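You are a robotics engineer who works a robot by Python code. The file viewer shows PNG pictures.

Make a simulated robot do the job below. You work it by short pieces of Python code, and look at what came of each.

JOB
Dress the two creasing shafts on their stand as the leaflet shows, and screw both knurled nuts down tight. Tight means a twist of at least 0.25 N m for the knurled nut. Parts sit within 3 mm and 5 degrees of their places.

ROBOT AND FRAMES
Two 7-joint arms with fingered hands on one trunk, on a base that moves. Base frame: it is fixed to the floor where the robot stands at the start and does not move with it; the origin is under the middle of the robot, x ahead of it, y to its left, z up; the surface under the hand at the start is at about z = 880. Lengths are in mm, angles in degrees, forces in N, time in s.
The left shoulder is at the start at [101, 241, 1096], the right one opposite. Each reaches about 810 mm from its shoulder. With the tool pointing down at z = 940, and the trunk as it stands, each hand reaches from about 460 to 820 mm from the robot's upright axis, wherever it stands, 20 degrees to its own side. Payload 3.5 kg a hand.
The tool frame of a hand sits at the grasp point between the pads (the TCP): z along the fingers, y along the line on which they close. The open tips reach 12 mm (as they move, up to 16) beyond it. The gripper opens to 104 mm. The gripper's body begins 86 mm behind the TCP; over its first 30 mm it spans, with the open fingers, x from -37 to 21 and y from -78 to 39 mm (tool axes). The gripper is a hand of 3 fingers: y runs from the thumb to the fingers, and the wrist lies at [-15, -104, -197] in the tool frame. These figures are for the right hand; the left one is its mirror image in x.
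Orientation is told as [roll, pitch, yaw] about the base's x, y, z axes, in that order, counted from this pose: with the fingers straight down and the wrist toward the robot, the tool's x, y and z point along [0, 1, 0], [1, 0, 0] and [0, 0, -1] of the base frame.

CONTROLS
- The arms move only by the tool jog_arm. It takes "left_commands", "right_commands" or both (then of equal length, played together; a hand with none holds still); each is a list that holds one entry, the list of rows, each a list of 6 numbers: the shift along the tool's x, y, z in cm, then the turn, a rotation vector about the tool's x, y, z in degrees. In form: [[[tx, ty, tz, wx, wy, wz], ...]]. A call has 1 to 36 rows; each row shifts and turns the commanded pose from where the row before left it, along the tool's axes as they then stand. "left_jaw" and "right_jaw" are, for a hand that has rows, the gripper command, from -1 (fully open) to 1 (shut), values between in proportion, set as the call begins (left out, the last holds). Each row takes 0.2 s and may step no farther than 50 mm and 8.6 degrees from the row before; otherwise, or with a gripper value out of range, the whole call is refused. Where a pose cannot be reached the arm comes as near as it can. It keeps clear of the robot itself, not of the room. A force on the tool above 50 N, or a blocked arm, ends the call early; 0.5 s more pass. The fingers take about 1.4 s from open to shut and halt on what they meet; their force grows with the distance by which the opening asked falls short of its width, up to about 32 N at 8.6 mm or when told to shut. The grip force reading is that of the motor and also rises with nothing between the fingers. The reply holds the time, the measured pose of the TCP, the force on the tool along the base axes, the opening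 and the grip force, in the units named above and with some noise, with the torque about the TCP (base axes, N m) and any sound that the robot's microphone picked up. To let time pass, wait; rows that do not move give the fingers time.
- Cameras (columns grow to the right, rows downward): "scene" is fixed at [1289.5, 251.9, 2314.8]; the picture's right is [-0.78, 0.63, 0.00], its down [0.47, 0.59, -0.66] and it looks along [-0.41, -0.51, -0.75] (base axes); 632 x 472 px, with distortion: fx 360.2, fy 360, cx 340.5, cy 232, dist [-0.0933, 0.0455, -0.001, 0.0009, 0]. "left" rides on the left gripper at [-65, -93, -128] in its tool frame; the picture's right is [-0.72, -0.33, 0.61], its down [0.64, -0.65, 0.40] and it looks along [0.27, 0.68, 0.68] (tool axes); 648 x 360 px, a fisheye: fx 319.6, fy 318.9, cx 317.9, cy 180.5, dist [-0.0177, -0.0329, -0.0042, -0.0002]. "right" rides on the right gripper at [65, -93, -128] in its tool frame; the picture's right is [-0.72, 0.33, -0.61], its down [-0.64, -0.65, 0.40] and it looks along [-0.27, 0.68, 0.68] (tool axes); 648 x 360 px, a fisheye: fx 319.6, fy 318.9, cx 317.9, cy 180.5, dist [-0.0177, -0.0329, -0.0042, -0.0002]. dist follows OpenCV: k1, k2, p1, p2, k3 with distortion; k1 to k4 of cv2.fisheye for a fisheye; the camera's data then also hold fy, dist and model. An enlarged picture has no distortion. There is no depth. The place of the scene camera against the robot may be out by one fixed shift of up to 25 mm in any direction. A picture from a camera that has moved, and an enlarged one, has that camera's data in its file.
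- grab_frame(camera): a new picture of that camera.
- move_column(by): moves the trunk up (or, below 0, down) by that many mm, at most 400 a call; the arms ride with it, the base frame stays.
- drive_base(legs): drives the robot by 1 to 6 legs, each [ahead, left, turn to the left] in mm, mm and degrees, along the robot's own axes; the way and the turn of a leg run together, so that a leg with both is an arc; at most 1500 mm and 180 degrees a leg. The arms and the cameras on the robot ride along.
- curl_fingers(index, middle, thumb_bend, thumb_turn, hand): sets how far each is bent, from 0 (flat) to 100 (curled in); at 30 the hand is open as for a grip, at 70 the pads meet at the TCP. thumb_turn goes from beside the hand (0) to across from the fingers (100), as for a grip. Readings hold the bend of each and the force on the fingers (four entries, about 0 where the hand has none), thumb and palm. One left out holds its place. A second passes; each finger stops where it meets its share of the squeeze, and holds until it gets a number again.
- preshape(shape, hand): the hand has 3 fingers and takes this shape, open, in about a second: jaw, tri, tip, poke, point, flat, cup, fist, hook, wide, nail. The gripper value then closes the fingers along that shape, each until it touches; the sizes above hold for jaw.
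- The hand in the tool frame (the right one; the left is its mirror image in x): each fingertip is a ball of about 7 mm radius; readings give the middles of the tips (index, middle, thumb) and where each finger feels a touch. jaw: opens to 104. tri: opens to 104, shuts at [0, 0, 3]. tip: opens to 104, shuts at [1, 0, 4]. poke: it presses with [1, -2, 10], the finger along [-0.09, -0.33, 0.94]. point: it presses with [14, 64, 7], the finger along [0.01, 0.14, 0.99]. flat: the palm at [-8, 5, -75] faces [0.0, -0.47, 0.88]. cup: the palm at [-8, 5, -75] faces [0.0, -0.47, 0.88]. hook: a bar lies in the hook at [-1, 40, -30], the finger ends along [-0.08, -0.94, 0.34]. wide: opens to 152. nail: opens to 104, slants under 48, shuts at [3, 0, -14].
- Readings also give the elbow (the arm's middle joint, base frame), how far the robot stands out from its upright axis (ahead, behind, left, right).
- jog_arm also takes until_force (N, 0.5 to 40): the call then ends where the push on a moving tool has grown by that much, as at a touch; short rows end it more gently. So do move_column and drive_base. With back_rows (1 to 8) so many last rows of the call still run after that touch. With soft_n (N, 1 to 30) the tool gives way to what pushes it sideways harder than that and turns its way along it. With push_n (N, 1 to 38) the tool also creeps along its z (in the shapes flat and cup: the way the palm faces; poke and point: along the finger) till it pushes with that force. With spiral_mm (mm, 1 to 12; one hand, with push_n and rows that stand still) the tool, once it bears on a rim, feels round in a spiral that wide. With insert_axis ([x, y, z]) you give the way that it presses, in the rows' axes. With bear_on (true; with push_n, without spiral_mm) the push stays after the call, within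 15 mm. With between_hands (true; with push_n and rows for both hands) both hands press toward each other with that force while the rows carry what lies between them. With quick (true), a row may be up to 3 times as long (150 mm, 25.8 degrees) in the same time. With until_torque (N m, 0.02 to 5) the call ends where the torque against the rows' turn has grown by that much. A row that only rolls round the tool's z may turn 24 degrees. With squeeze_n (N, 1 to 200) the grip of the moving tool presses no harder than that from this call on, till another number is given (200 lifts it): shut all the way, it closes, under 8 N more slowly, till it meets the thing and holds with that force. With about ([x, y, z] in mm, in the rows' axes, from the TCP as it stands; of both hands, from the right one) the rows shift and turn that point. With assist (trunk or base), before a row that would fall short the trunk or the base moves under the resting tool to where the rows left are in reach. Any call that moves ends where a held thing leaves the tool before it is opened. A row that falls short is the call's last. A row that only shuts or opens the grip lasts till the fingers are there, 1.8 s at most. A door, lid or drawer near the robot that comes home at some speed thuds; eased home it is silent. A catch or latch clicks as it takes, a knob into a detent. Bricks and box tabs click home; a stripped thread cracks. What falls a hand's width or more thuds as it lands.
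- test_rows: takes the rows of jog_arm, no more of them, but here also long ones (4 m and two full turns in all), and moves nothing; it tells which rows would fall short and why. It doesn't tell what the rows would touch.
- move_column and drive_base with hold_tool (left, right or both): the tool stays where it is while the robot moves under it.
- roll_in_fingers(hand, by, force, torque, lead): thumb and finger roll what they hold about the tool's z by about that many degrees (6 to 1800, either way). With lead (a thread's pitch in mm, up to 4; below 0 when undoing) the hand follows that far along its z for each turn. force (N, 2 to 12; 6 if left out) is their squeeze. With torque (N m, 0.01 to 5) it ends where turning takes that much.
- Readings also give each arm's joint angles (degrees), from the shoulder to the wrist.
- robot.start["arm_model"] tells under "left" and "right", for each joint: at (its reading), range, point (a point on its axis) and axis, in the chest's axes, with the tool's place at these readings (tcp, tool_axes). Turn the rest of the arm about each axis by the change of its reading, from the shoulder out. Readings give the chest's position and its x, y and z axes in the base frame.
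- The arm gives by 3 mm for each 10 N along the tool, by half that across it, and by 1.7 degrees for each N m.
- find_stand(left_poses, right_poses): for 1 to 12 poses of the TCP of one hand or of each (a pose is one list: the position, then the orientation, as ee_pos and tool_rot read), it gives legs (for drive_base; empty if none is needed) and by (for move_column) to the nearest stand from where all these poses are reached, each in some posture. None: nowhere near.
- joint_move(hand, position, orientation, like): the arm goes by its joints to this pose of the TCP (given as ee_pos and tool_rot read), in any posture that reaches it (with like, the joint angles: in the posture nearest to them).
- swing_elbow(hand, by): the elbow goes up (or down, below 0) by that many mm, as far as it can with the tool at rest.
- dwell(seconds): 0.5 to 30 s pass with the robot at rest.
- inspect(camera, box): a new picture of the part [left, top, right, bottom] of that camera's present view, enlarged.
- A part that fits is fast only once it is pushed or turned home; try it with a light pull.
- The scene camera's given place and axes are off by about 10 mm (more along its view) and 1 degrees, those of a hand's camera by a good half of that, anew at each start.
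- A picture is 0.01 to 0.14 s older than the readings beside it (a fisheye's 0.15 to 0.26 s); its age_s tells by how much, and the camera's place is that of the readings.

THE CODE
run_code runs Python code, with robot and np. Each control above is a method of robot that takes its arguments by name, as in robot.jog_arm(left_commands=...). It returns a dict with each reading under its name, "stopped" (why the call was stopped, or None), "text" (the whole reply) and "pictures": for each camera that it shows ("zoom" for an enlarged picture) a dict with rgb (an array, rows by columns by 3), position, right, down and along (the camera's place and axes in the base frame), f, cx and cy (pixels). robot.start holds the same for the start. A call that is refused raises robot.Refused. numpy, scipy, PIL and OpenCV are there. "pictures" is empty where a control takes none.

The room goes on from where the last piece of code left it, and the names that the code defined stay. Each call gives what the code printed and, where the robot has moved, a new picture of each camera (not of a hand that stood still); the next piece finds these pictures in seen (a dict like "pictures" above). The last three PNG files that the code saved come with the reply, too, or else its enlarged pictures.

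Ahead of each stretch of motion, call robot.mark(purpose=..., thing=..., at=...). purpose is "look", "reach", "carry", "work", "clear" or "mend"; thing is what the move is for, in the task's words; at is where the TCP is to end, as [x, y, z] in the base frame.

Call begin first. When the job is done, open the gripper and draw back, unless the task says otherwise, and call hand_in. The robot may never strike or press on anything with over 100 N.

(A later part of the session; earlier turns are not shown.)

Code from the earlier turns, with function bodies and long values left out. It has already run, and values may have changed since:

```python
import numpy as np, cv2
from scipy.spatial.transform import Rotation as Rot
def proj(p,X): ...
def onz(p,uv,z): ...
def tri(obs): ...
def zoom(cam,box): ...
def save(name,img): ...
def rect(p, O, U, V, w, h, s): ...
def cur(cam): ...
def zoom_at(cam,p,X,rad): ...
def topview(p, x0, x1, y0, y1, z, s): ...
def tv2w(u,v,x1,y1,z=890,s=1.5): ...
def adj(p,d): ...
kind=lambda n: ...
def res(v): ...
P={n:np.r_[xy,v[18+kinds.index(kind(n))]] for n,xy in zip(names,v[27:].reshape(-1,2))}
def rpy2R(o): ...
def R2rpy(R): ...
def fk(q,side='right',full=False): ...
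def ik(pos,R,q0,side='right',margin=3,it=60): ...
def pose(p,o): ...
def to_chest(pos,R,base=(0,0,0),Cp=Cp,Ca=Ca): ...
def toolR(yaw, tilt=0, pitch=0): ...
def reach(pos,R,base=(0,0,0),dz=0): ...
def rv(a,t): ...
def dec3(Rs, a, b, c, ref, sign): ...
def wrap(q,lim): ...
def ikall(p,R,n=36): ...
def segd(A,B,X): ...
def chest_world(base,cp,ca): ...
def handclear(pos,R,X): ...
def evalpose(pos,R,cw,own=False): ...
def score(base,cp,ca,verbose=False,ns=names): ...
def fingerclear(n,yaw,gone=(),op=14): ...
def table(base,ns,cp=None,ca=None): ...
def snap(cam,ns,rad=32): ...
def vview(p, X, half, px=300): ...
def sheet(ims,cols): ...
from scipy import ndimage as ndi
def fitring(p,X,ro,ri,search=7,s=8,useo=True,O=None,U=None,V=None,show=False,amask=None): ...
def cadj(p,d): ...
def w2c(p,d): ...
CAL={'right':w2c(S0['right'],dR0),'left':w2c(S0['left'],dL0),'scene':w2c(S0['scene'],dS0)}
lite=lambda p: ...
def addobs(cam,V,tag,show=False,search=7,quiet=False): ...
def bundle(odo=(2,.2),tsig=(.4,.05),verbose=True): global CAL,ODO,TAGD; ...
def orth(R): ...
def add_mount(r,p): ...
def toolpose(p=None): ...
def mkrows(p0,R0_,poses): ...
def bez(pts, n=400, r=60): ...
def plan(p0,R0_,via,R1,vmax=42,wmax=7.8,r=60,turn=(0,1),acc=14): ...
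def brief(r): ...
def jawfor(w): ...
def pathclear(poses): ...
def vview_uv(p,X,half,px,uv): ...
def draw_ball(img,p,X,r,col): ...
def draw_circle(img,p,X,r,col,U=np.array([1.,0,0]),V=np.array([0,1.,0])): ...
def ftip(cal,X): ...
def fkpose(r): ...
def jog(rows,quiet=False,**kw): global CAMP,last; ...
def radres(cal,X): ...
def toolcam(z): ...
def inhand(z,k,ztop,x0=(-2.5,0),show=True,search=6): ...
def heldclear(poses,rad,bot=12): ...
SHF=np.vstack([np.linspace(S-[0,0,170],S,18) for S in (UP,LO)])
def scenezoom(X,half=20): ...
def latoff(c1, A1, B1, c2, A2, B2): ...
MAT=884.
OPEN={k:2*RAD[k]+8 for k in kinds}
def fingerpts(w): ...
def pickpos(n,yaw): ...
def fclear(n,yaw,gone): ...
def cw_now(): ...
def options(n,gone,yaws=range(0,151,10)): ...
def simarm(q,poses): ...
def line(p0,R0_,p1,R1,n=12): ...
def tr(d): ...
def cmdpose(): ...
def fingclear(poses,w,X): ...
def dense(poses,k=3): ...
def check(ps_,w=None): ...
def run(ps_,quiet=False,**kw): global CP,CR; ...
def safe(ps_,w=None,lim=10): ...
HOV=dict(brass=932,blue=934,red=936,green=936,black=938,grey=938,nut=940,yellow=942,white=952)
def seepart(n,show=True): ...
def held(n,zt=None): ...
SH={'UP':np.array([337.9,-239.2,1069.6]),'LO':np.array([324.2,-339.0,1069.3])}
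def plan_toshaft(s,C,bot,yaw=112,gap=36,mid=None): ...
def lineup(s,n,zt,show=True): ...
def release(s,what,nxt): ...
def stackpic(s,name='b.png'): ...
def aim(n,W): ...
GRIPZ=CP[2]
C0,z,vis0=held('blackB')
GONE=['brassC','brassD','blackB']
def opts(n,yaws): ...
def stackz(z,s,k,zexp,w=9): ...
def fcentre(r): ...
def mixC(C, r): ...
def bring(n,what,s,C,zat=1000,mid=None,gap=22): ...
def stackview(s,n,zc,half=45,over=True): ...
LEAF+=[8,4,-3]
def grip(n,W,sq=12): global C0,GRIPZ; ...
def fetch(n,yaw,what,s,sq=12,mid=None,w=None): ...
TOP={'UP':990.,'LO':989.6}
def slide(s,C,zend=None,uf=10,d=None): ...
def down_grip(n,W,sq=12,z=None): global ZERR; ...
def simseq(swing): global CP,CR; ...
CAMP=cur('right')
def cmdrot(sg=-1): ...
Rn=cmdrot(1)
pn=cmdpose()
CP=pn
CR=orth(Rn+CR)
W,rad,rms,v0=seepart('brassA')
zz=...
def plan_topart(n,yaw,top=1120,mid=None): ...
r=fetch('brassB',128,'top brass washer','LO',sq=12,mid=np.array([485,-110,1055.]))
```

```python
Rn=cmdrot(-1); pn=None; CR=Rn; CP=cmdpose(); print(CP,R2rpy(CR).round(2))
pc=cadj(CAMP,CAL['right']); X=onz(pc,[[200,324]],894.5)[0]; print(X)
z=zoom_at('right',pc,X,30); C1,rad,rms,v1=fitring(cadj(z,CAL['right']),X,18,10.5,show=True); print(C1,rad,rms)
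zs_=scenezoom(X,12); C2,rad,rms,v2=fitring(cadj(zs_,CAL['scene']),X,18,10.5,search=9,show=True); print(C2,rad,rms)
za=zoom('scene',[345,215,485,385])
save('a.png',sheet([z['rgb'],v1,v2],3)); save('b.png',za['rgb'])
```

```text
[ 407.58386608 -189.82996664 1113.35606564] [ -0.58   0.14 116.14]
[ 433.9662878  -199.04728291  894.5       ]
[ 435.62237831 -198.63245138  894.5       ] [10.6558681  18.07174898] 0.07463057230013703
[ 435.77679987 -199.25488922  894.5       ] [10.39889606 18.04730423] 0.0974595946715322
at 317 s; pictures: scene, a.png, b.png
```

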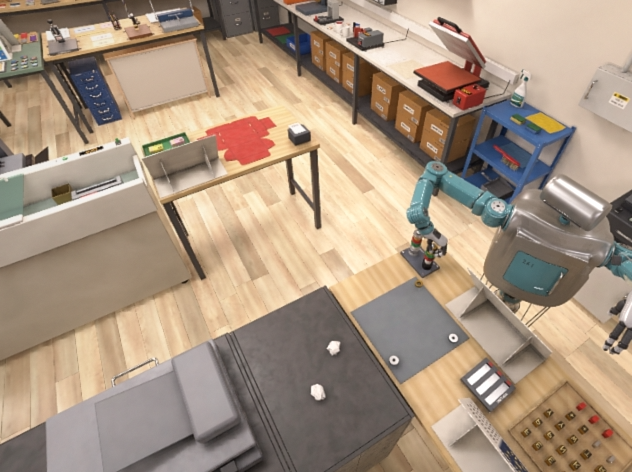

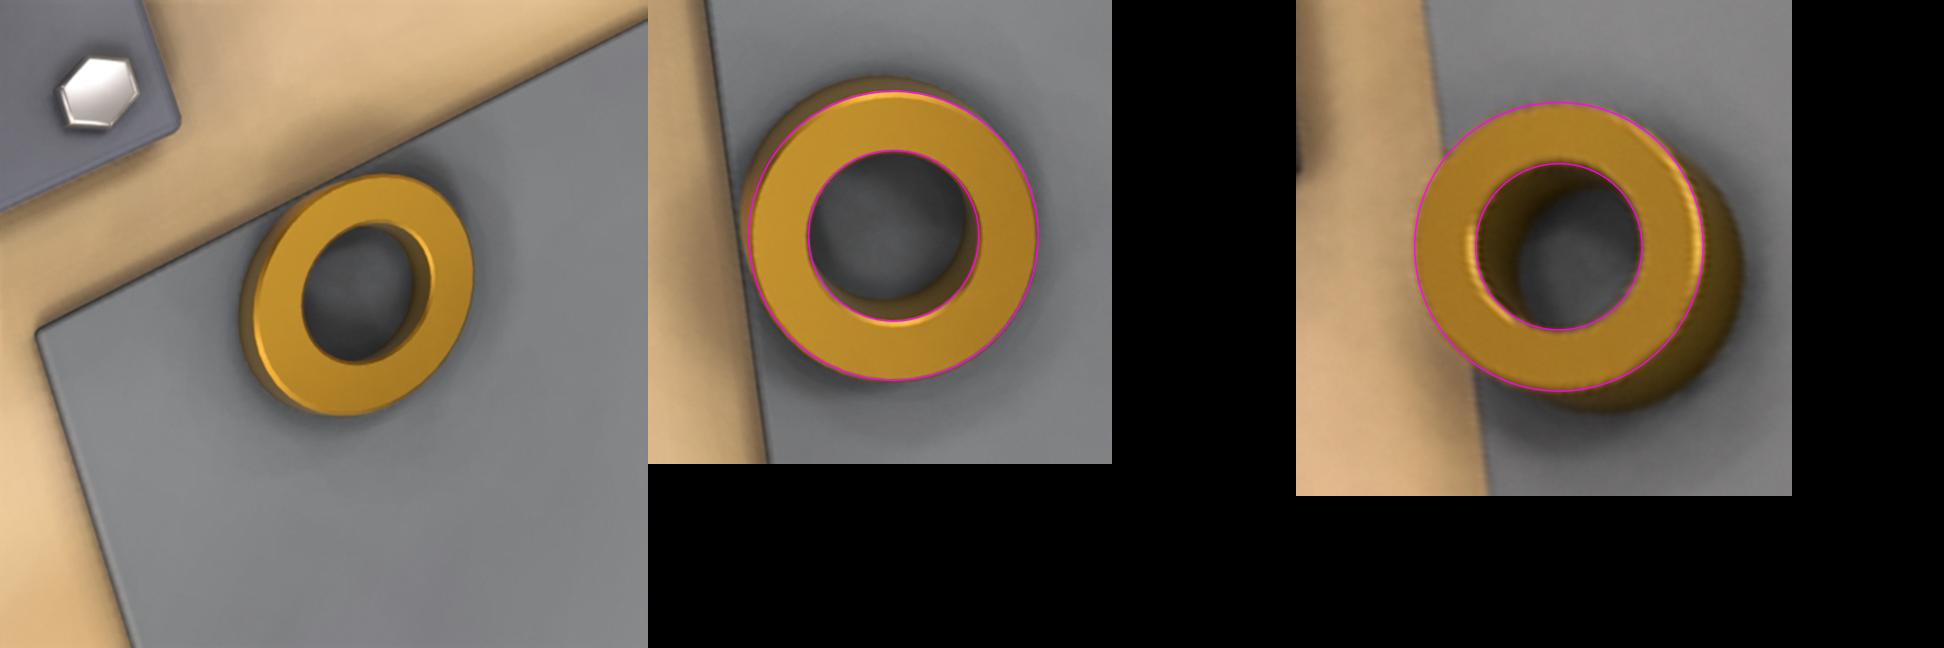

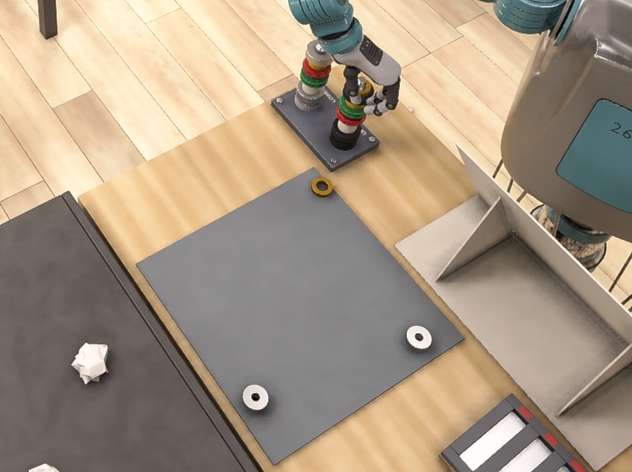

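```python
P['brassB']=np.array([435.7,-199.,894.5]); n='brassB'
Rg=toolR(130)@Rot.from_euler('x',-1.0,degrees=True).as_matrix()
g=pickpos(n,130); h=np.r_[g[:2],932]
ps_=plan(CP,CR,[np.r_[h[:2],1040],h],Rg,r=60,turn=(0,.7)); safe(ps_,46,lim=25)
print('body to stacks',min(handclear(p,R,SHF)-25 for p,R in dense(ps_+[(g,Rg)])))
robot.mark(purpose='mend',thing='top brass washer that slipped onto the mat',at=g.round().tolist())
r=run(ps_,right_jaw=jawfor(46))
k='brass'; zt=CP[2]-894; X=CR.T@(P[n]+[1,1,-.5]-CP); z=zoom_at('right',toolcam(CAMP),X,26); C,rad,rms,vis=inhand(z,k,X[2],X[:2],search=7); W=CP+CR@C; print(C.round(1),rad,rms,(W-P[n]).round(1))
assert np.linalg.norm((W-P[n])[:2])<7
A_=aim(n,W); g=np.r_[A_[:2]-(CR@[-2.8,-.3,8])[:2],892.5]
zz=CP[2]-np.cumsum([5]*5+[4,3]+[1.5]*6)
ps_=[(np.r_[CP[:2]+(g[:2]-CP[:2])*min(1,(i+1)/4),z_],CR) for i,z_ in enumerate(zz)]
r=run(ps_,until_force=2.5); print(CP)
```

```text
{'n': 8, 'arm_leaf': 189, 'arm_shaft': 94, 'ikerr': 0, 'jm': 25, 'hand_leaf': 95, 'fing_shaft': 77} [ 296. -383. 1263.] every row is in reach
body to stacks 55.84376558835572
t 318.9 stop None | cam [ 434.3 -199.5  933. ] [-0.03, -1.03, 129.79] read [435.5, -197.7, 929.6] F [-0.1, -0.7, 0.0] T [0.0, -0.02, -0.01] w 43.5 grip 0.0
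   tips [[5.7, 29.8, 4.0], [-11.0, 30.5, 4.5], [0.7, -31.4, 3.0]] ff [0.1, 0.0, 0.0, 0.0, 0.0, 0.0] q [66.7, 92.5, -91.3, 102.7, 124.5, -71.4, -113.2] elbow [298.3, -381.4, 1260.4] chest [67.2, 111.9, 1271.9]
[-1.8 -1.5 38. ] [10.56592175 18.22835034] 0.0478429675886618 [ 0.5 -0.1 -0.5]
t 321.8 stop stopped in row 12 (right hand): the force on the tool changed by as much as was asked; the commanded pose now lies on the row's line, as far along as the tool got | cam [ 431.  -200.   898.5] [-0.07, -0.96, 129.86] read [433.4, -199.4, 896.2] F [0.9, 0.4, 1.6] T [-0.04, -0.02, -0.06] w 45.0 grip 0.1
   tips [[5.7, 29.8, 4.0], [-11.0, 30.5, 4.5], [0.7, -31.4, 3.0]] ff [0.0, 0.0, 0.0, 0.1, 0.5, 0.0] q [63.3, 89.6, -93.6, 99.6, 124.8, -66.8, -116.8] elbow [307.2, -374.3, 1252.8] chest [67.1, 111.9, 1271.8]
    ['right_touch: [-, -, [4.3, -34.6, 11.8]]', "stopped in row 12 (right hand): the force on the tool changed by as much as was asked; the commanded pose now lies on the row's line, as far along as the tool got"]
[ 433.64407435 -199.12746408  896.99208975]
at 322 s; pictures: scene, right, 688_zoom.png
```

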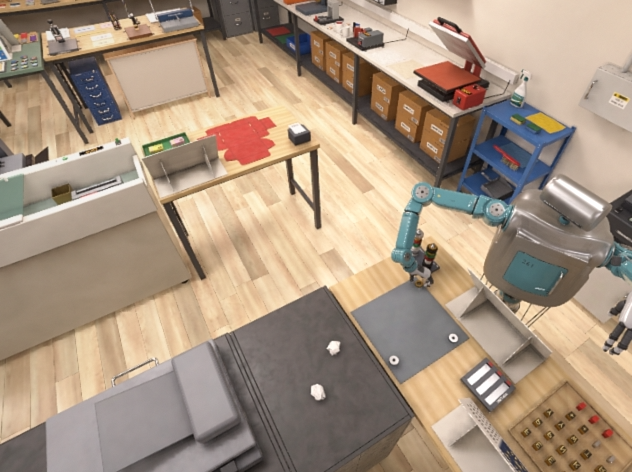

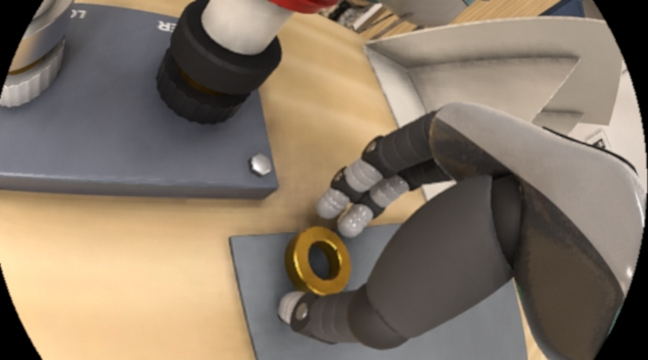

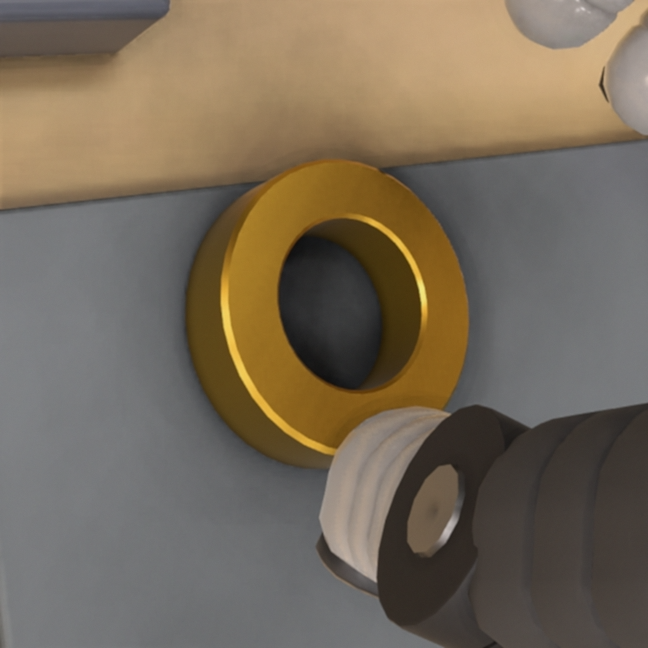

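```python
z=zoom_at('right',toolcam(CAMP),[-2.8,-.3,6],22); C,rad,rms,vis=inhand(z,'brass',2.6); print('before',C.round(2),rad.round(2))
r=run([(CP,CR)]*4,right_jaw=1,squeeze_n=12); GRIPZ=896.4
C0,z,v1=held('brassB',2.6); save('c.png',sheet([v1,z['rgb']],2))
```

```text
before [-4.16 -0.88  2.6 ] [10.58 18.28]
t 323.7 stop None | cam [ 432.5 -200.6  897.9] [-0.07, -1.06, 129.79] read [432.6, -199.9, 896.9] F [0.0, 0.2, 0.3] T [-0.02, -0.01, 0.01] w 28.9 grip 9.0
   tips [[6.5, 20.0, 4.4], [-10.7, 22.1, 3.5], [0.1, -23.1, 3.0]] ff [3.9, 3.6, 0.0, 0.0, 8.1, 0.0] q [63.2, 89.7, -93.6, 99.6, 124.9, -66.8, -117.0] elbow [310.0, -376.9, 1252.7] chest [67.2, 111.9, 1271.8]
    ['right_mean force: [0.06, -0.3, 0.9]', 'right_touch: [[3.5, 16.3, 3.8], [-9.6, 17.0, 4.1], [-1.8, -18.7, 4.8]]']
held [-5.41 -0.15  2.6 ] [10.58 18.27] 0.07
at 324 s; pictures: scene, right, c.png
```

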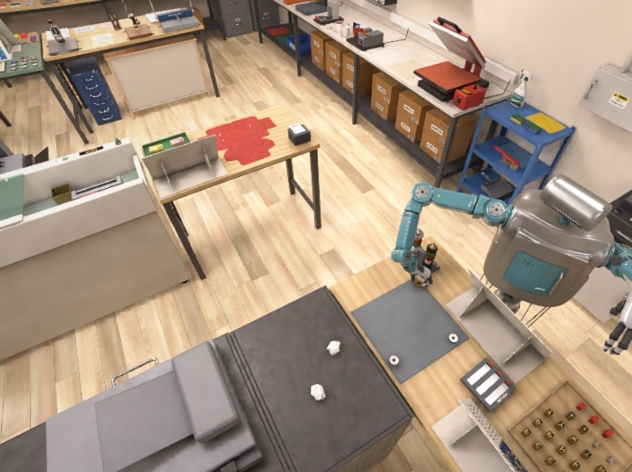

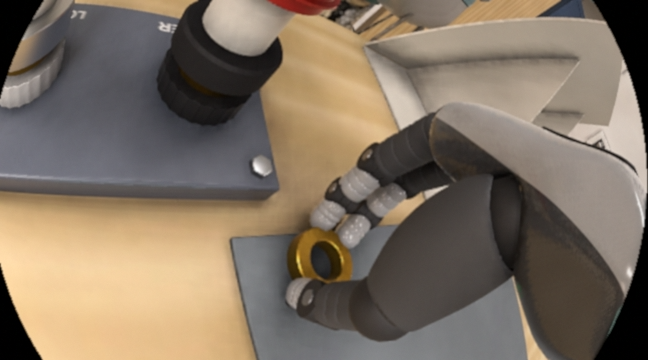

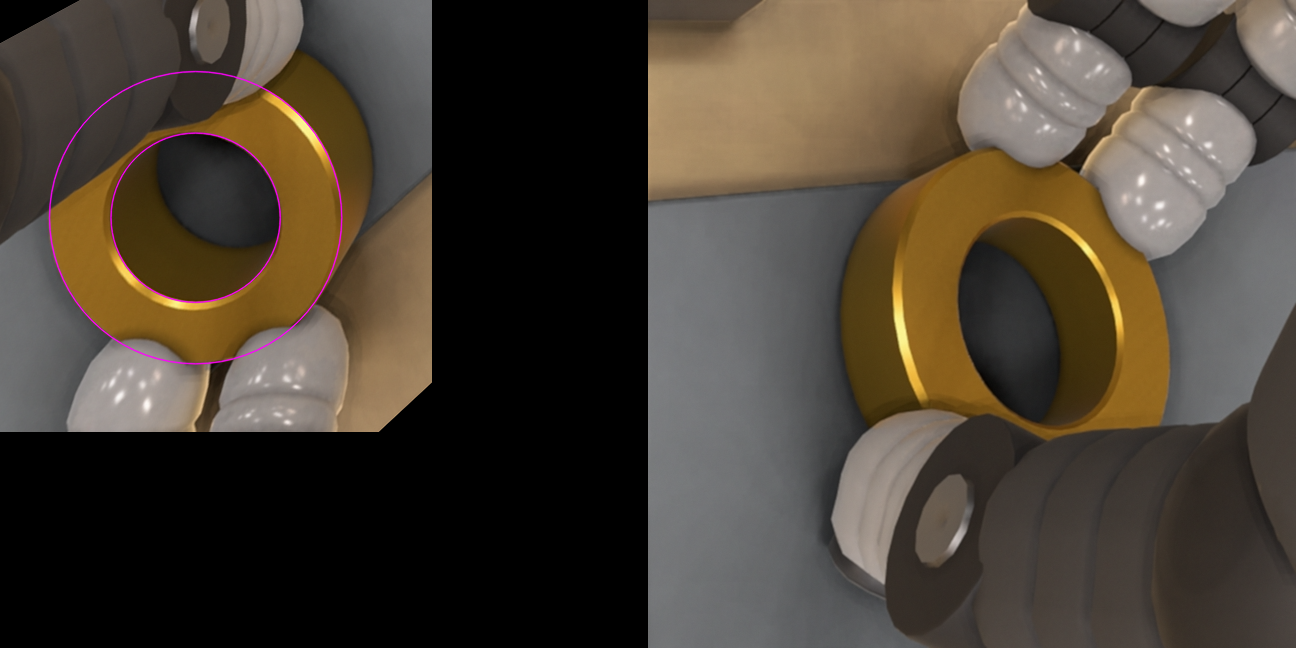

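```python
Za=zoom('right',[275,200,375,300])
robot.mark(purpose='carry',thing='top brass washer onto the LOWER shaft',at=[320,-340,1053])
r=run([(CP+[0,0,z_],CR) for z_ in (1,3,7,13,20,26,30)])
Zb=zoom('right',[275,200,375,300])
for z in (Za,Zb):
    C,rad,rms,vis=inhand(z,'brass',2.6,(-5,0)); print(C.round(2),rad.round(2),rms.round(2))
save('a.png',sheet([Za['rgb'],Zb['rgb']],2))
```

```text
t 325.4 stop None | cam [ 432.1 -198.5  928.3] [-0.16, -1.0, 129.82] read [432.7, -198.4, 928.6] F [-0.9, -0.5, 0.2] T [-0.03, 0.03, -0.01] w 28.9 grip 8.5
   tips [[6.5, 20.0, 4.4], [-10.7, 22.1, 3.5], [0.1, -23.1, 3.0]] ff [3.7, 3.6, 0.1, 0.0, 7.0, 0.0] q [65.1, 92.7, -90.5, 103.1, 124.5, -70.7, -113.5] elbow [297.9, -381.8, 1262.8] chest [67.2, 111.9, 1271.8]
    ['right_touch: [[2.5, 15.8, 4.5], [-9.8, 16.5, 4.0], [-2.3, -17.7, 3.5]]']
[-5.4  -0.18  2.6 ] [10.58 18.29] 0.06
[-5.42 -0.3   2.6 ] [10.61 18.25] 0.06
at 325 s; pictures: scene, right, a.png
```

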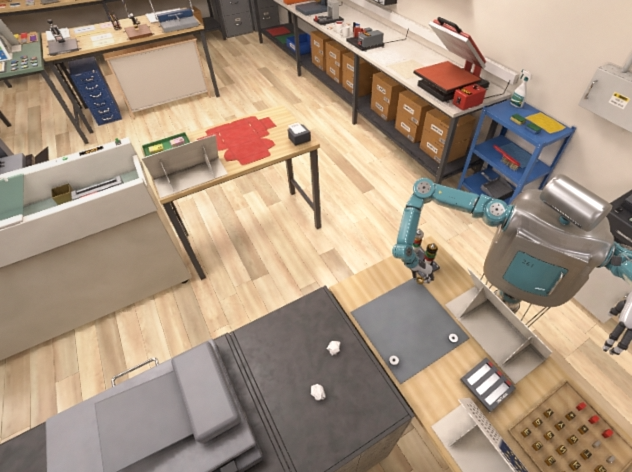

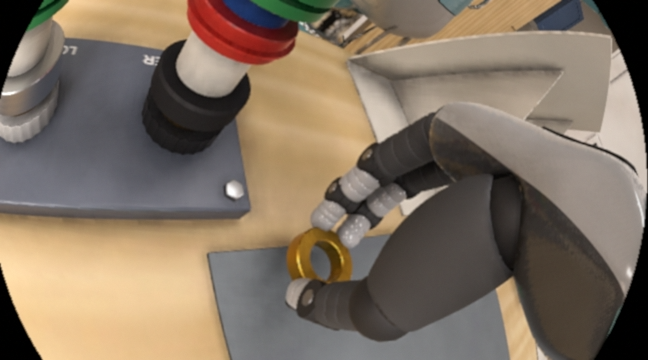

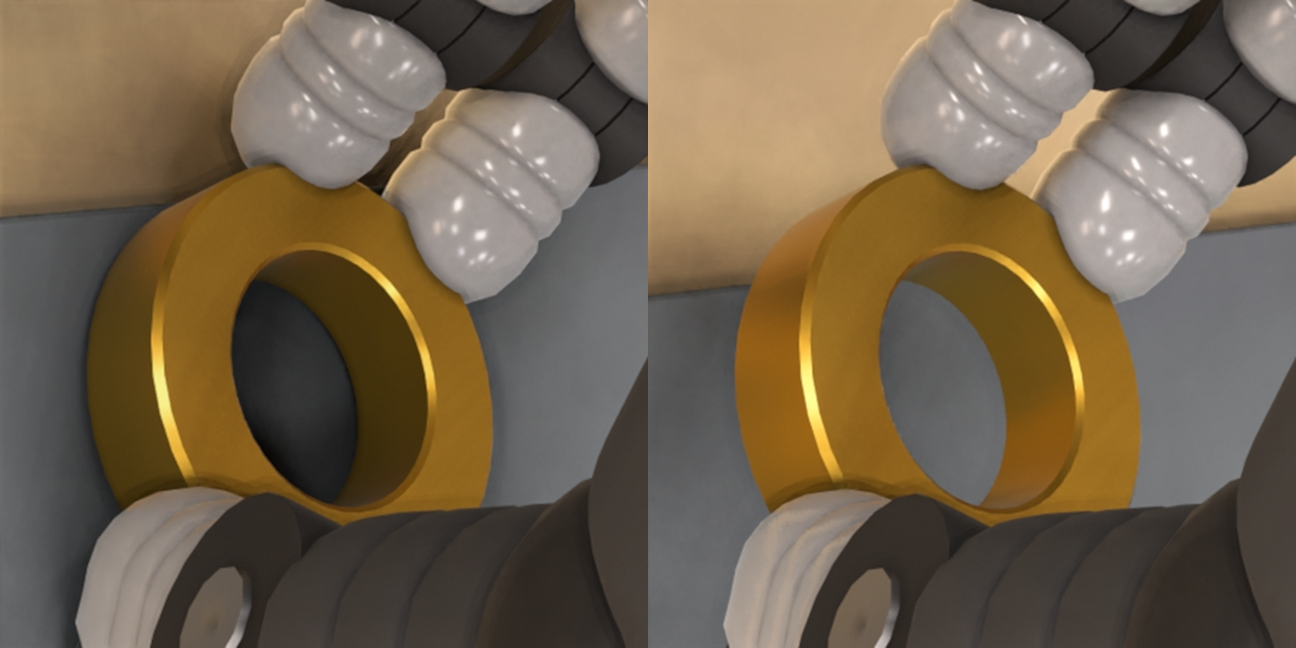

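```python
C=np.array([-4.8,-.9,0]); R1=toolR(112)@Rot.from_euler('x',-1.0,degrees=True).as_matrix()
h=SH['LO']-R1@np.r_[C[:2],7]; h[2]=SH['LO'][2]+12.5+22; top=h[2]+14
ps_=plan(CP,CR,[np.r_[CP[0]-5,CP[1]-25,1010],np.r_[410,-285,top],np.r_[h[:2],top],h],R1,r=[60,60,24],turn=(.1,.85),vmax=30,acc=8)
print(heldclear(dense(ps_),18,13)); safe(ps_)
r=run(ps_); assert not r['stopped']
Zc=zoom('right',[275,200,375,300]); C1,rad,rms,vis=inhand(Zc,'brass',2.6,(-5,0)); print(C1.round(2),rad.round(2),rms.round(2),mixC(C1,r).round(2),cmdpose(),CP)
save('a.png',sheet([Zb['rgb'],Zc['rgb']],2))
```

```text
19.626775288441877
{'n': 14, 'arm_leaf': 190, 'arm_shaft': 95, 'ikerr': 0, 'jm': 14, 'hand_leaf': 148, 'fing_shaft': 17} [  99. -392. 1327.] every row is in reach
t 328.5 stop None | cam [ 319.5 -340.8 1103.2] [-0.13, -1.2, 112.17] read [319.9, -340.2, 1101.5] F [0.1, -0.3, -0.2] T [0.02, -0.01, -0.03] w 28.2 grip 8.2
   tips [[6.0, 18.9, 4.2], [-11.2, 21.4, 4.1], [0.1, -23.1, 3.0]] ff [3.7, 3.8, 0.0, 0.0, 7.3, 0.0] q [77.9, 133.1, -81.2, 108.2, 134.3, -99.3, -114.3] elbow [101.0, -392.5, 1322.7] chest [67.5, 112.2, 1269.2]
    ['right_touch: [[3.3, 14.7, 3.7], [-10.4, 15.0, 3.7], [-2.2, -17.7, 2.9]]']
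[-5.79 -0.12  2.6 ] [10.99 17.76] 0.11 [-4.71 -1.49  0.  ] [ 319.69858753 -340.09125443 1101.32683095] [ 319.65818742 -340.1770444  1101.6       ]
at 329 s; pictures: scene, right, a.png
```

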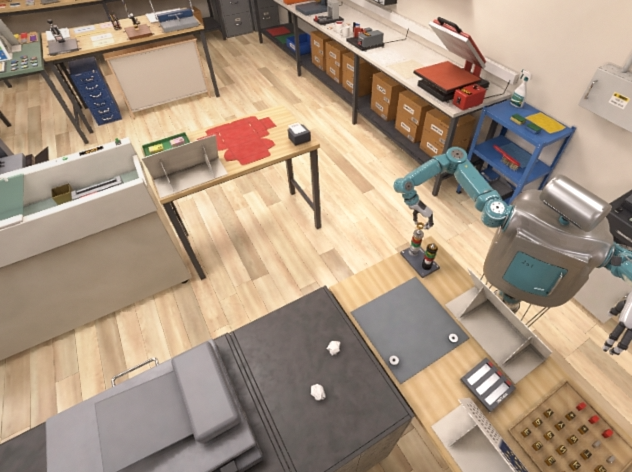

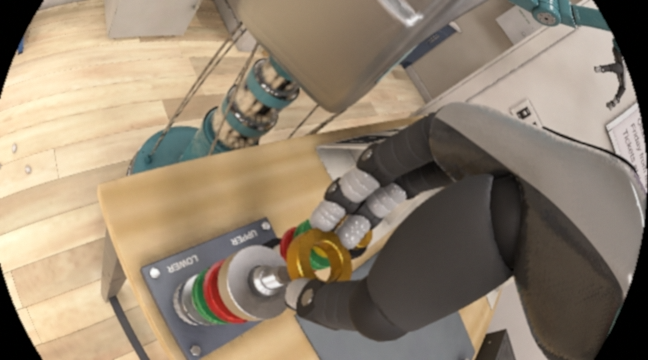

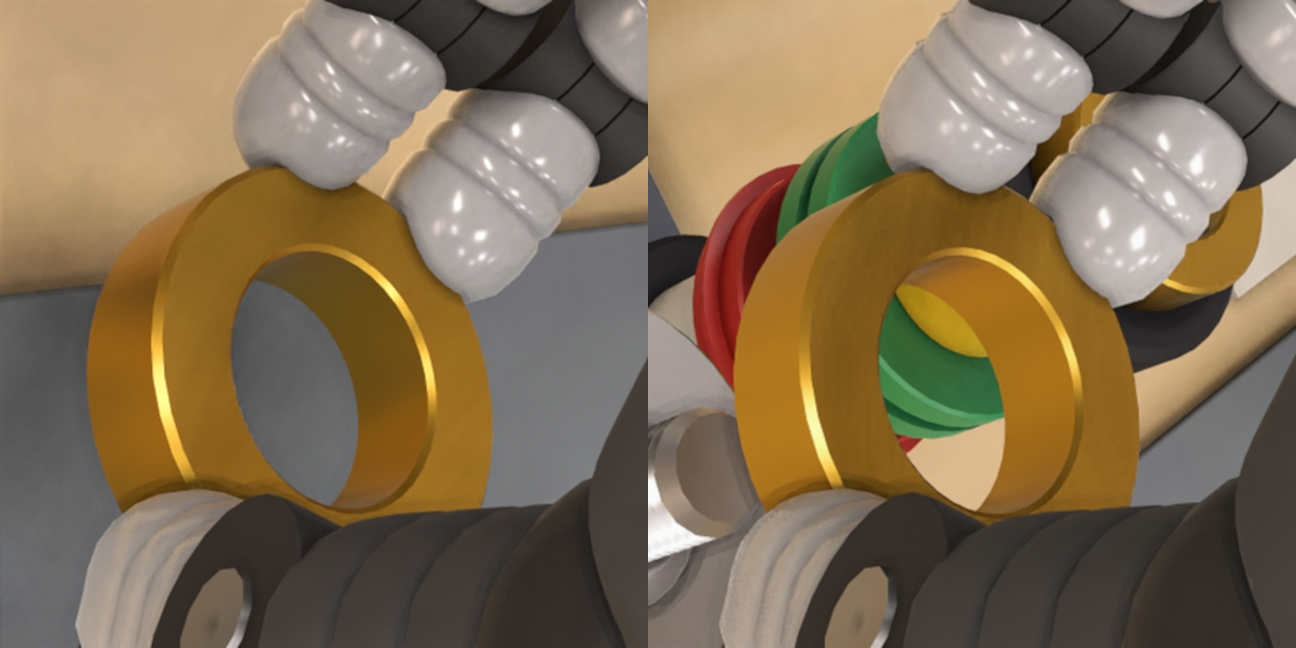

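```python
r=slide('LO',np.array([-4.7,-1.2]),zend=TOP['LO']+12.5+1.5)
if r['ok']:
    r=release('LO','top brass washer on the LOWER shaft',48); z=stackpic('LO'); print('brass top',stackz(z,'LO','brass',1052,4),stackz(z,'UP','brass',1052,4)); TOP['LO']+=10
    opts('nutB',[100,112,125]); opts('nutA',[15,25,35])
    ZTL=zoom('right',[280,205,380,305]); save('a.png',ZTL['rgb'])
```

```text
t 331.5 stop None | cam [ 317.5 -339.9 1055.7] [-0.1, -1.14, 112.06] read [318.7, -340.1, 1054.4] F [1.2, -0.3, 1.8] T [0.0, 0.01, -0.04] w 28.2 grip 11.3
   tips [[6.0, 18.9, 4.2], [-11.2, 21.4, 4.1], [0.1, -23.1, 3.0]] ff [4.1, 3.6, 0.0, 0.0, 7.6, 0.1] q [79.5, 131.7, -90.3, 108.6, 130.3, -92.9, -117.9] elbow [105.7, -394.9, 1315.6] chest [67.4, 112.4, 1269.3]
    ['right_touch: [[3.6, 14.7, 3.2], [-9.4, 15.7, 3.3], [-1.8, -18.2, 2.7]]']
cmd [ 319.6 -339.7 1053.6] seat 1053.6 rows 12
t 332.8 stop None | cam [ 317.3 -339.8 1055.1] [-0.07, -1.12, 112.08] read [319.7, -340.6, 1052.1] F [0.2, 0.0, 0.4] T [0.02, -0.02, 0.0] w 45.2 grip 0.1
   tips [[5.9, 30.6, 4.5], [-11.2, 30.9, 4.3], [-0.1, -32.2, 2.6]] ff [0.0, 0.0, 0.1, 0.0, 0.0, 0.0] q [79.5, 131.6, -90.4, 108.6, 130.2, -92.8, -117.9] elbow [105.7, -394.9, 1315.6] chest [67.4, 112.3, 1269.3]
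    ['right_mean force: [0.24, -0.37, 0.82]']
brass top 1051.8000000000009 1052.000000000001
nutB 100 f 99 rows 19 leaf 36 shaft 55 err 0 q [61.0, 53.0, -76.0, 97.0, 95.0, -50.0, -47.0] [ 418. -249. 1160.]
nutB 112 f 99 rows 19 leaf 34 shaft 58 err 0 q [62.0, 50.0, -76.0, 91.0, 102.0, -58.0, -62.0] [ 426. -233. 1158.]
nutB 125 f 99 rows 19 leaf 32 shaft 65 err 0 q [64.0, 46.0, -75.0, 84.0, 106.0, -67.0, -76.0] [ 434. -213. 1155.]
nutA 15 f 99 rows 24 leaf 64 shaft 90 err 0 q [68.0, 38.0, -71.0, 52.0, 56.0, -44.0, 27.0] [ 450. -171. 1160.]
nutA 25 f 99 rows 23 leaf 65 shaft 93 err 0 q [68.0, 38.0, -71.0, 48.0, 69.0, -41.0, 8.0] [ 451. -171. 1163.]
nutA 35 f 99 rows 22 leaf 61 shaft 97 err 0 q [69.0, 37.0, -70.0, 42.0, 83.0, -41.0, -15.0] [ 454. -163. 1165.]
at 333 s; pictures: scene, right, b.png, a.png
```

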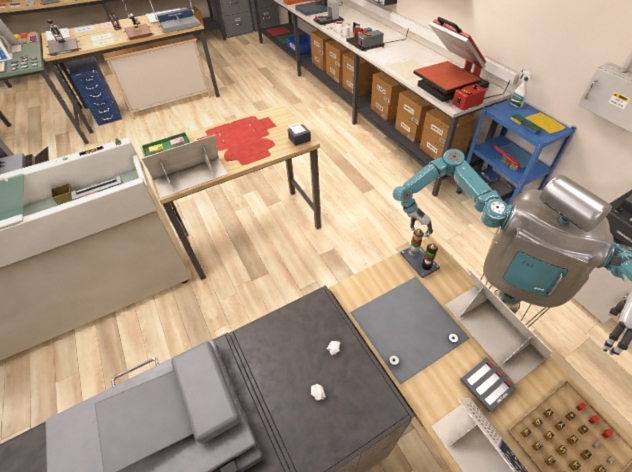

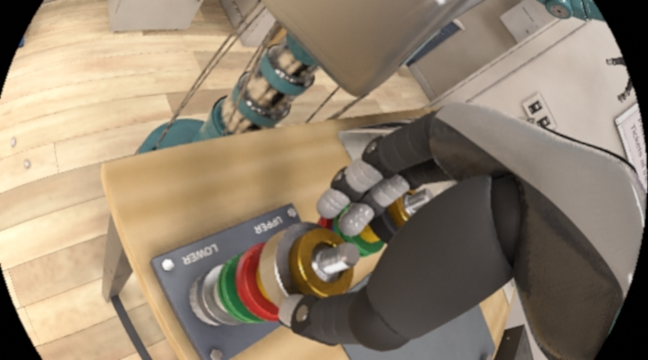

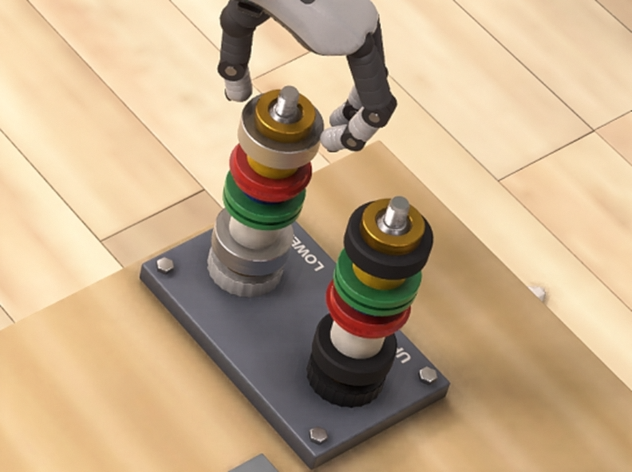

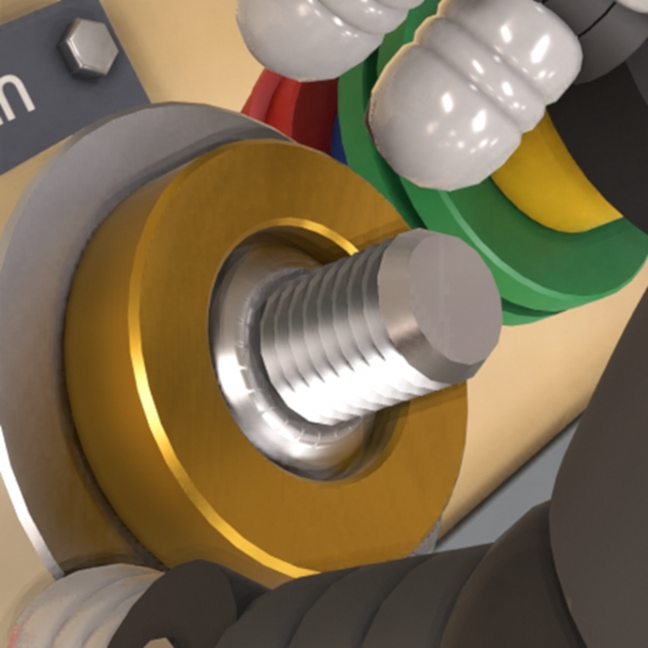

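```python
q=toolcam(ZTL); X=CR.T@(SH['LO']-CP); T,rad,rms,v=fitring(q,X,5,5,search=4,s=14,useo=False,show=True); print(X.round(1),T.round(2),rad)
T=q['position']+(T-q['position'])*5/rad[0]; a=(q['position']-T)[:2]; az=np.arctan2(a[1],a[0]); ax=CR.T@[0,0,-1.]
th,zz=np.meshgrid(az+np.linspace(-1.3,1.3,300),np.linspace(-1,20,630))
uv=proj(q,np.c_[T[0]+6*np.cos(th).ravel(),T[1]+6*np.sin(th).ravel(),np.full(th.size,T[2])]+np.outer(zz.ravel(),ax)).reshape(630,300,2).astype(np.float32)
un=cv2.remap(q['rgb'],uv[...,0],uv[...,1],cv2.INTER_CUBIC); save('a.png',un)
pr_=un[:,30:100].mean((1,2)); pr_-=ndi.gaussian_filter1d(pr_,25)
from scipy.signal import find_peaks
print((find_peaks(-ndi.gaussian_filter1d(pr_,3),distance=25)[0]/30-1).round(2))
n='nutB'; ps_=plan_topart(n,115,mid=np.array([490,-90,1060.])); safe(ps_,46,lim=25)
robot.mark(purpose='reach',thing='knurled nut for the UPPER shaft',at=pickpos(n,115).round().tolist())
r=run(ps_); assert not r['stopped']
W,rad,rms,v0=seepart(n)
r=robot.preshape(shape='tip',hand='right'); last=r; CAMP=cur('right'); print([l for l in r['text'].split('\n') if l.startswith('right')])
z=scenezoom(CP+[0,0,30],22); save('b.png',sheet([z['rgb'],v0],2))
```

```text
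[ -4.7  -1.  -13.5] [ -7.95   1.25 -13.52] [5.19485511]
[ 1.83  4.2   5.97  7.77  9.53 11.33 13.1  16.73]
{'n': 17, 'arm_leaf': 103, 'arm_shaft': 71, 'ikerr': 0, 'jm': 14, 'hand_leaf': 68, 'fing_shaft': 9} [ 430. -236. 1173.] every row is in reach
t 336.6 stop None | cam [524.7  84.9 941.2] [-0.09, -0.22, 115.03] read [525.9, 84.1, 938.2] F [-1.0, -0.4, -0.3] T [-0.02, 0.02, 0.04] w 45.2 grip 0.0
   tips [[5.9, 30.6, 4.5], [-11.2, 30.9, 4.3], [-0.1, -32.2, 2.6]] ff [0.1, 0.0, 0.0, 0.1, 0.0, 0.0] q [66.7, 50.6, -75.5, 92.5, 104.9, -62.8, -62.6] elbow [432.3, -234.8, 1176.2] chest [66.7, 111.6, 1273.5]
nutB in tool [-0.8 -5.3 38. ] rad [ 6.24 18.59] 0.09 world [526.7  80.6] vs map [ 1.3 -4.4]
['right_ee_pos: [525.7, 84.2, 938.6]', 'right_tool_rot: [0.0, -0.2, 115.2]', 'right_ft_force: [0.4, 0.3, -0.8]', 'right_wrist_torque: [0.02, 0.01, 0.01]', 'right_width: 94.9', 'right_finger_force: 0.1', 'right_shape: tip', 'right_bend: [31.0, 92.0, 35.0, 98.0]', 'right_finger forces: [0.0, 0.0, 0.0, 0.0, 0.0, 0.0]', 'right_fingertips: [[0.2, 57.0, 3.3], [-9.4, -2.8, -45.1], [-1.1, -59.6, 2.7]]', 'right_joint angles: [66.7, 50.7, -75.5, 92.6, 104.9, -62.8, -62.6]', 'right_elbow: [429.4, -235.0, 1180.0]']
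at 338 s; pictures: scene, right, a.png, b.png
```

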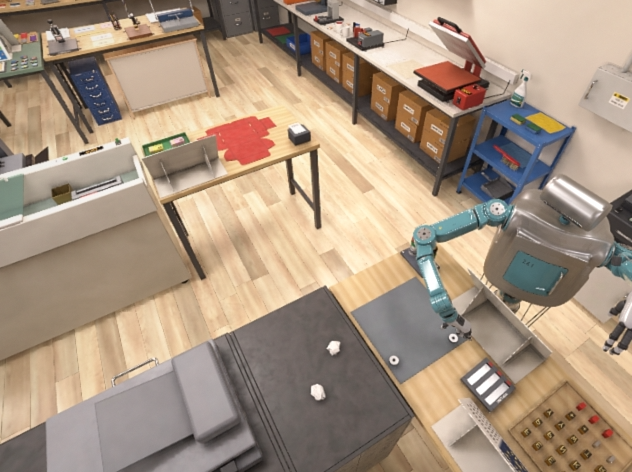

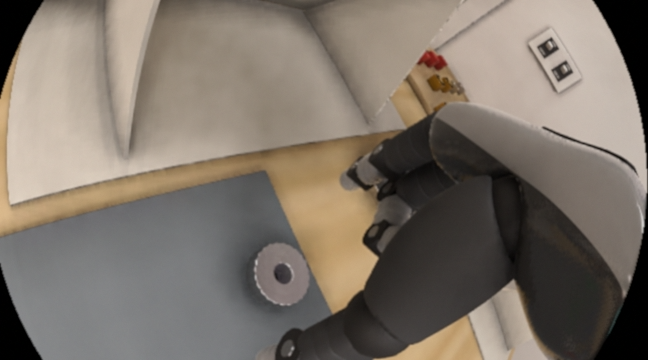

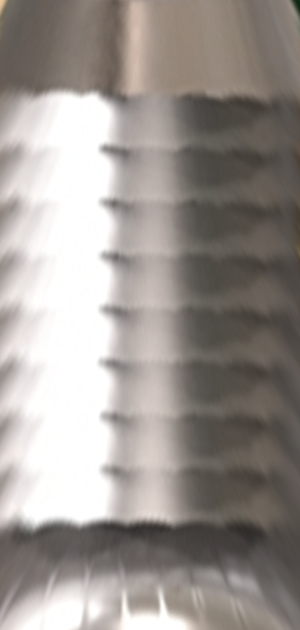

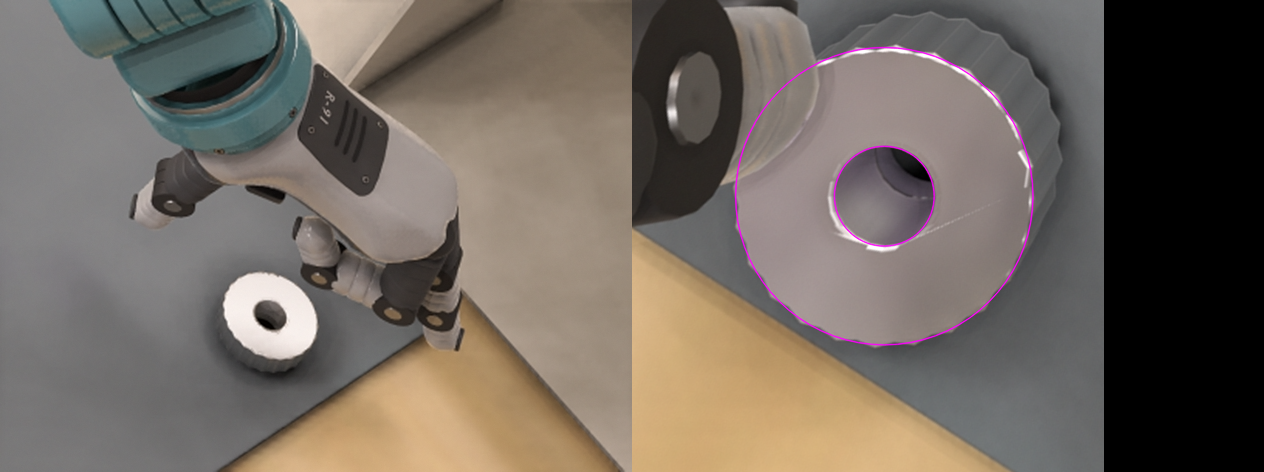

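```python
A_=aim('nutB',W); g=np.r_[A_[:2]-(CR@[-.3,-1,0])[:2],898.8]; D=CP[2]-g[2]
st=[5]*int((D-6)//5); rest=D-sum(st); st+=[rest*.45,rest*.35,rest*.2]; zz=CP[2]-np.cumsum(st)
ps_=[(np.r_[CP[:2]+(g[:2]-CP[:2])*min(1,(i+1)/4),z_],CR) for i,z_ in enumerate(zz)]
print(min(handclear(p,R,LEAF) for p,R in ps_))
r=run(ps_,until_force=4,right_jaw=jawfor(52)); GRIPZ=CP[2]
z=zoom_at('right',toolcam(CAMP),[0,-1,2],26); C,rad,rms,vis=inhand(z,'nut',GRIPZ-902,(0,-1)); print(C.round(2),rad.round(2),rms)
save('a.png',sheet([z['rgb'],vis],2))
```

```text
103.37896659107639
t 340.3 stop None | cam [525.4  83.1 900.9] [-0.1, -0.15, 115.07] read [526.5, 85.8, 898.8] F [-0.5, 0.5, 0.7] T [-0.04, -0.01, -0.02] w 52.3 grip 0.1
   tips [[-0.2, 33.5, 3.6], [-8.6, -2.9, -47.4], [0.0, -35.0, 3.5]] ff [0.0, 0.1, 0.0, 0.0, 0.1, 0.0] q [62.5, 48.5, -75.8, 88.0, 103.8, -60.1, -67.1] elbow [428.8, -228.3, 1155.8] chest [66.7, 111.7, 1273.5]
[-1.13 -1.77 -3.2 ] [ 6.36 18.77] 0.11665603301548266
at 340 s; pictures: scene, right, a.png
```

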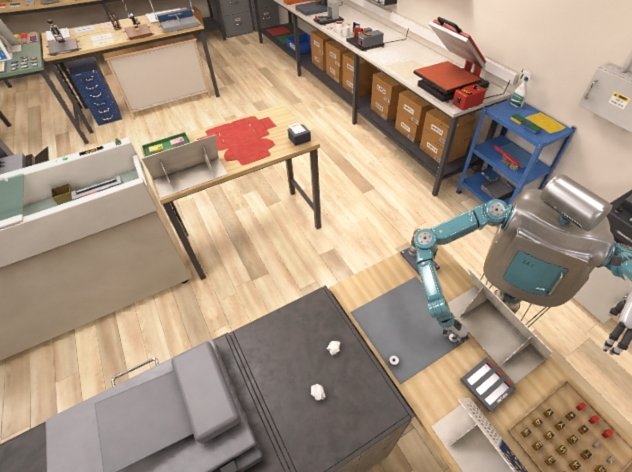

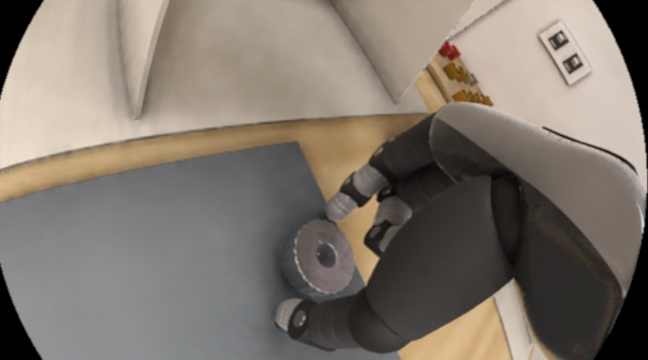

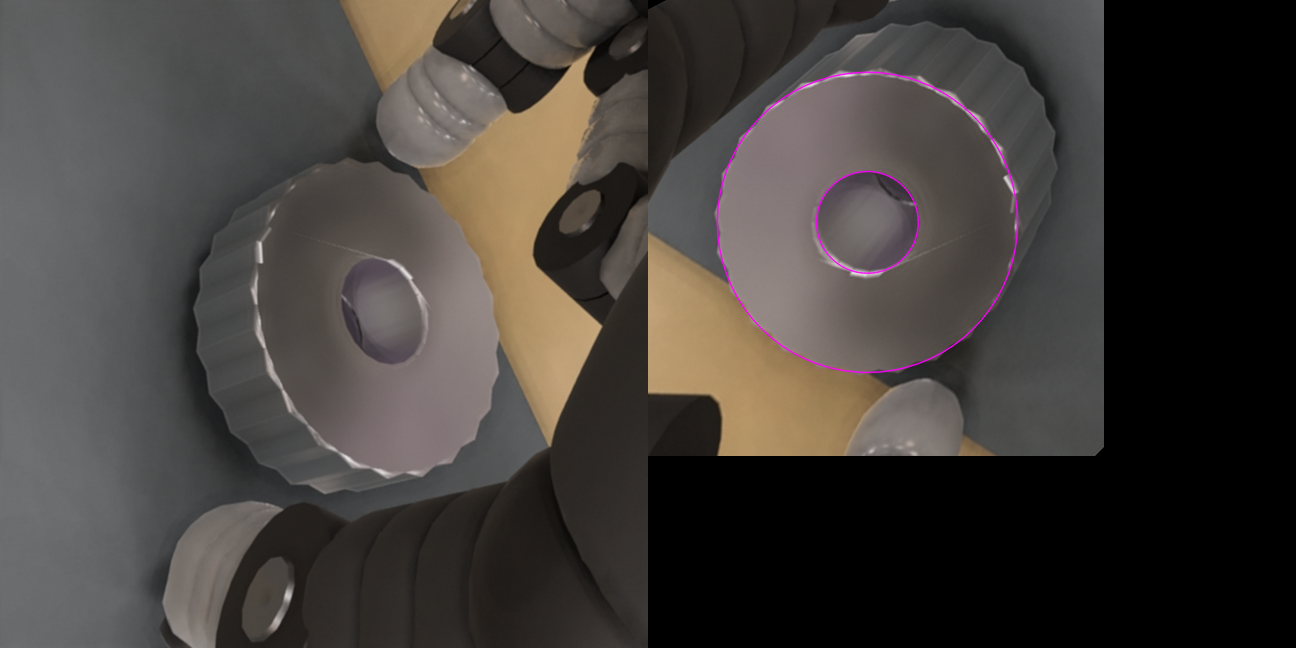

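```python
r=run([(CP+CR@[-.6,-.4,0],CR)]*3,right_jaw=1,squeeze_n=12); GONE.append('nutB')
Za=zoom('right',[268,200,372,304]); C,rad,rms,vis=inhand(Za,'nut',GRIPZ-902,(0,-1)); print(C.round(2),rad.round(2),rms)
robot.mark(purpose='carry',thing='knurled nut onto the UPPER shaft',at=[338,-240,1080])
r=run([(CP+[0,0,z_],CR) for z_ in (2,7,15,24,30)])
Zb=zoom('right',[268,200,372,304]); C,rad,rms,vis=inhand(Zb,'nut',GRIPZ-902,(0,-1)); print(C.round(2),rad.round(2),rms)
save('a.png',sheet([Za['rgb'],Zb['rgb']],2))
```

```text
t 342.4 stop None | cam [525.5  83.  900.8] [-0.1, -0.15, 115.05] read [526.6, 85.8, 898.6] F [-0.3, -0.4, 0.2] T [0.02, -0.02, 0.01] w 30.2 grip 11.9
   tips [[-0.1, 21.0, 4.6], [-9.7, -3.2, -55.5], [0.2, -25.1, 2.6]] ff [11.2, 0.1, 0.1, 0.1, 11.2, 0.0] q [62.5, 48.5, -75.8, 88.0, 103.8, -60.1, -67.1] elbow [428.8, -228.3, 1155.8] chest [66.8, 111.7, 1273.4]
    ['right_mean force: [-0.16, -0.36, 0.08]', 'right_touch: [[-0.1, 17.4, 3.8], -, [-0.8, -19.6, 2.4]]']
[-2.15 -1.93 -3.2 ] [ 6.55 18.86] 0.13925477707670098
t 343.9 stop None | cam [526.1  83.6 930.1] [-0.19, -0.19, 115.07] read [527.0, 84.3, 928.0] F [0.2, 0.2, -0.5] T [0.06, 0.02, 0.02] w 30.2 grip 12.0
   tips [[-0.1, 21.0, 4.6], [-9.4, -2.2, -58.2], [0.2, -25.1, 2.6]] ff [11.1, 0.1, 0.0, 0.0, 11.2, 0.0] q [66.3, 50.4, -76.5, 91.4, 105.1, -61.7, -64.0] elbow [431.7, -236.4, 1176.3] chest [66.3, 110.6, 1271.3]
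    ['right_touch: [[-0.1, 16.6, 4.3], -, [-0.3, -20.5, 3.2]]']
[-2.26 -2.11 -3.2 ] [ 6.39 18.69] 0.118922200071514
at 344 s; pictures: scene, right, a.png
```

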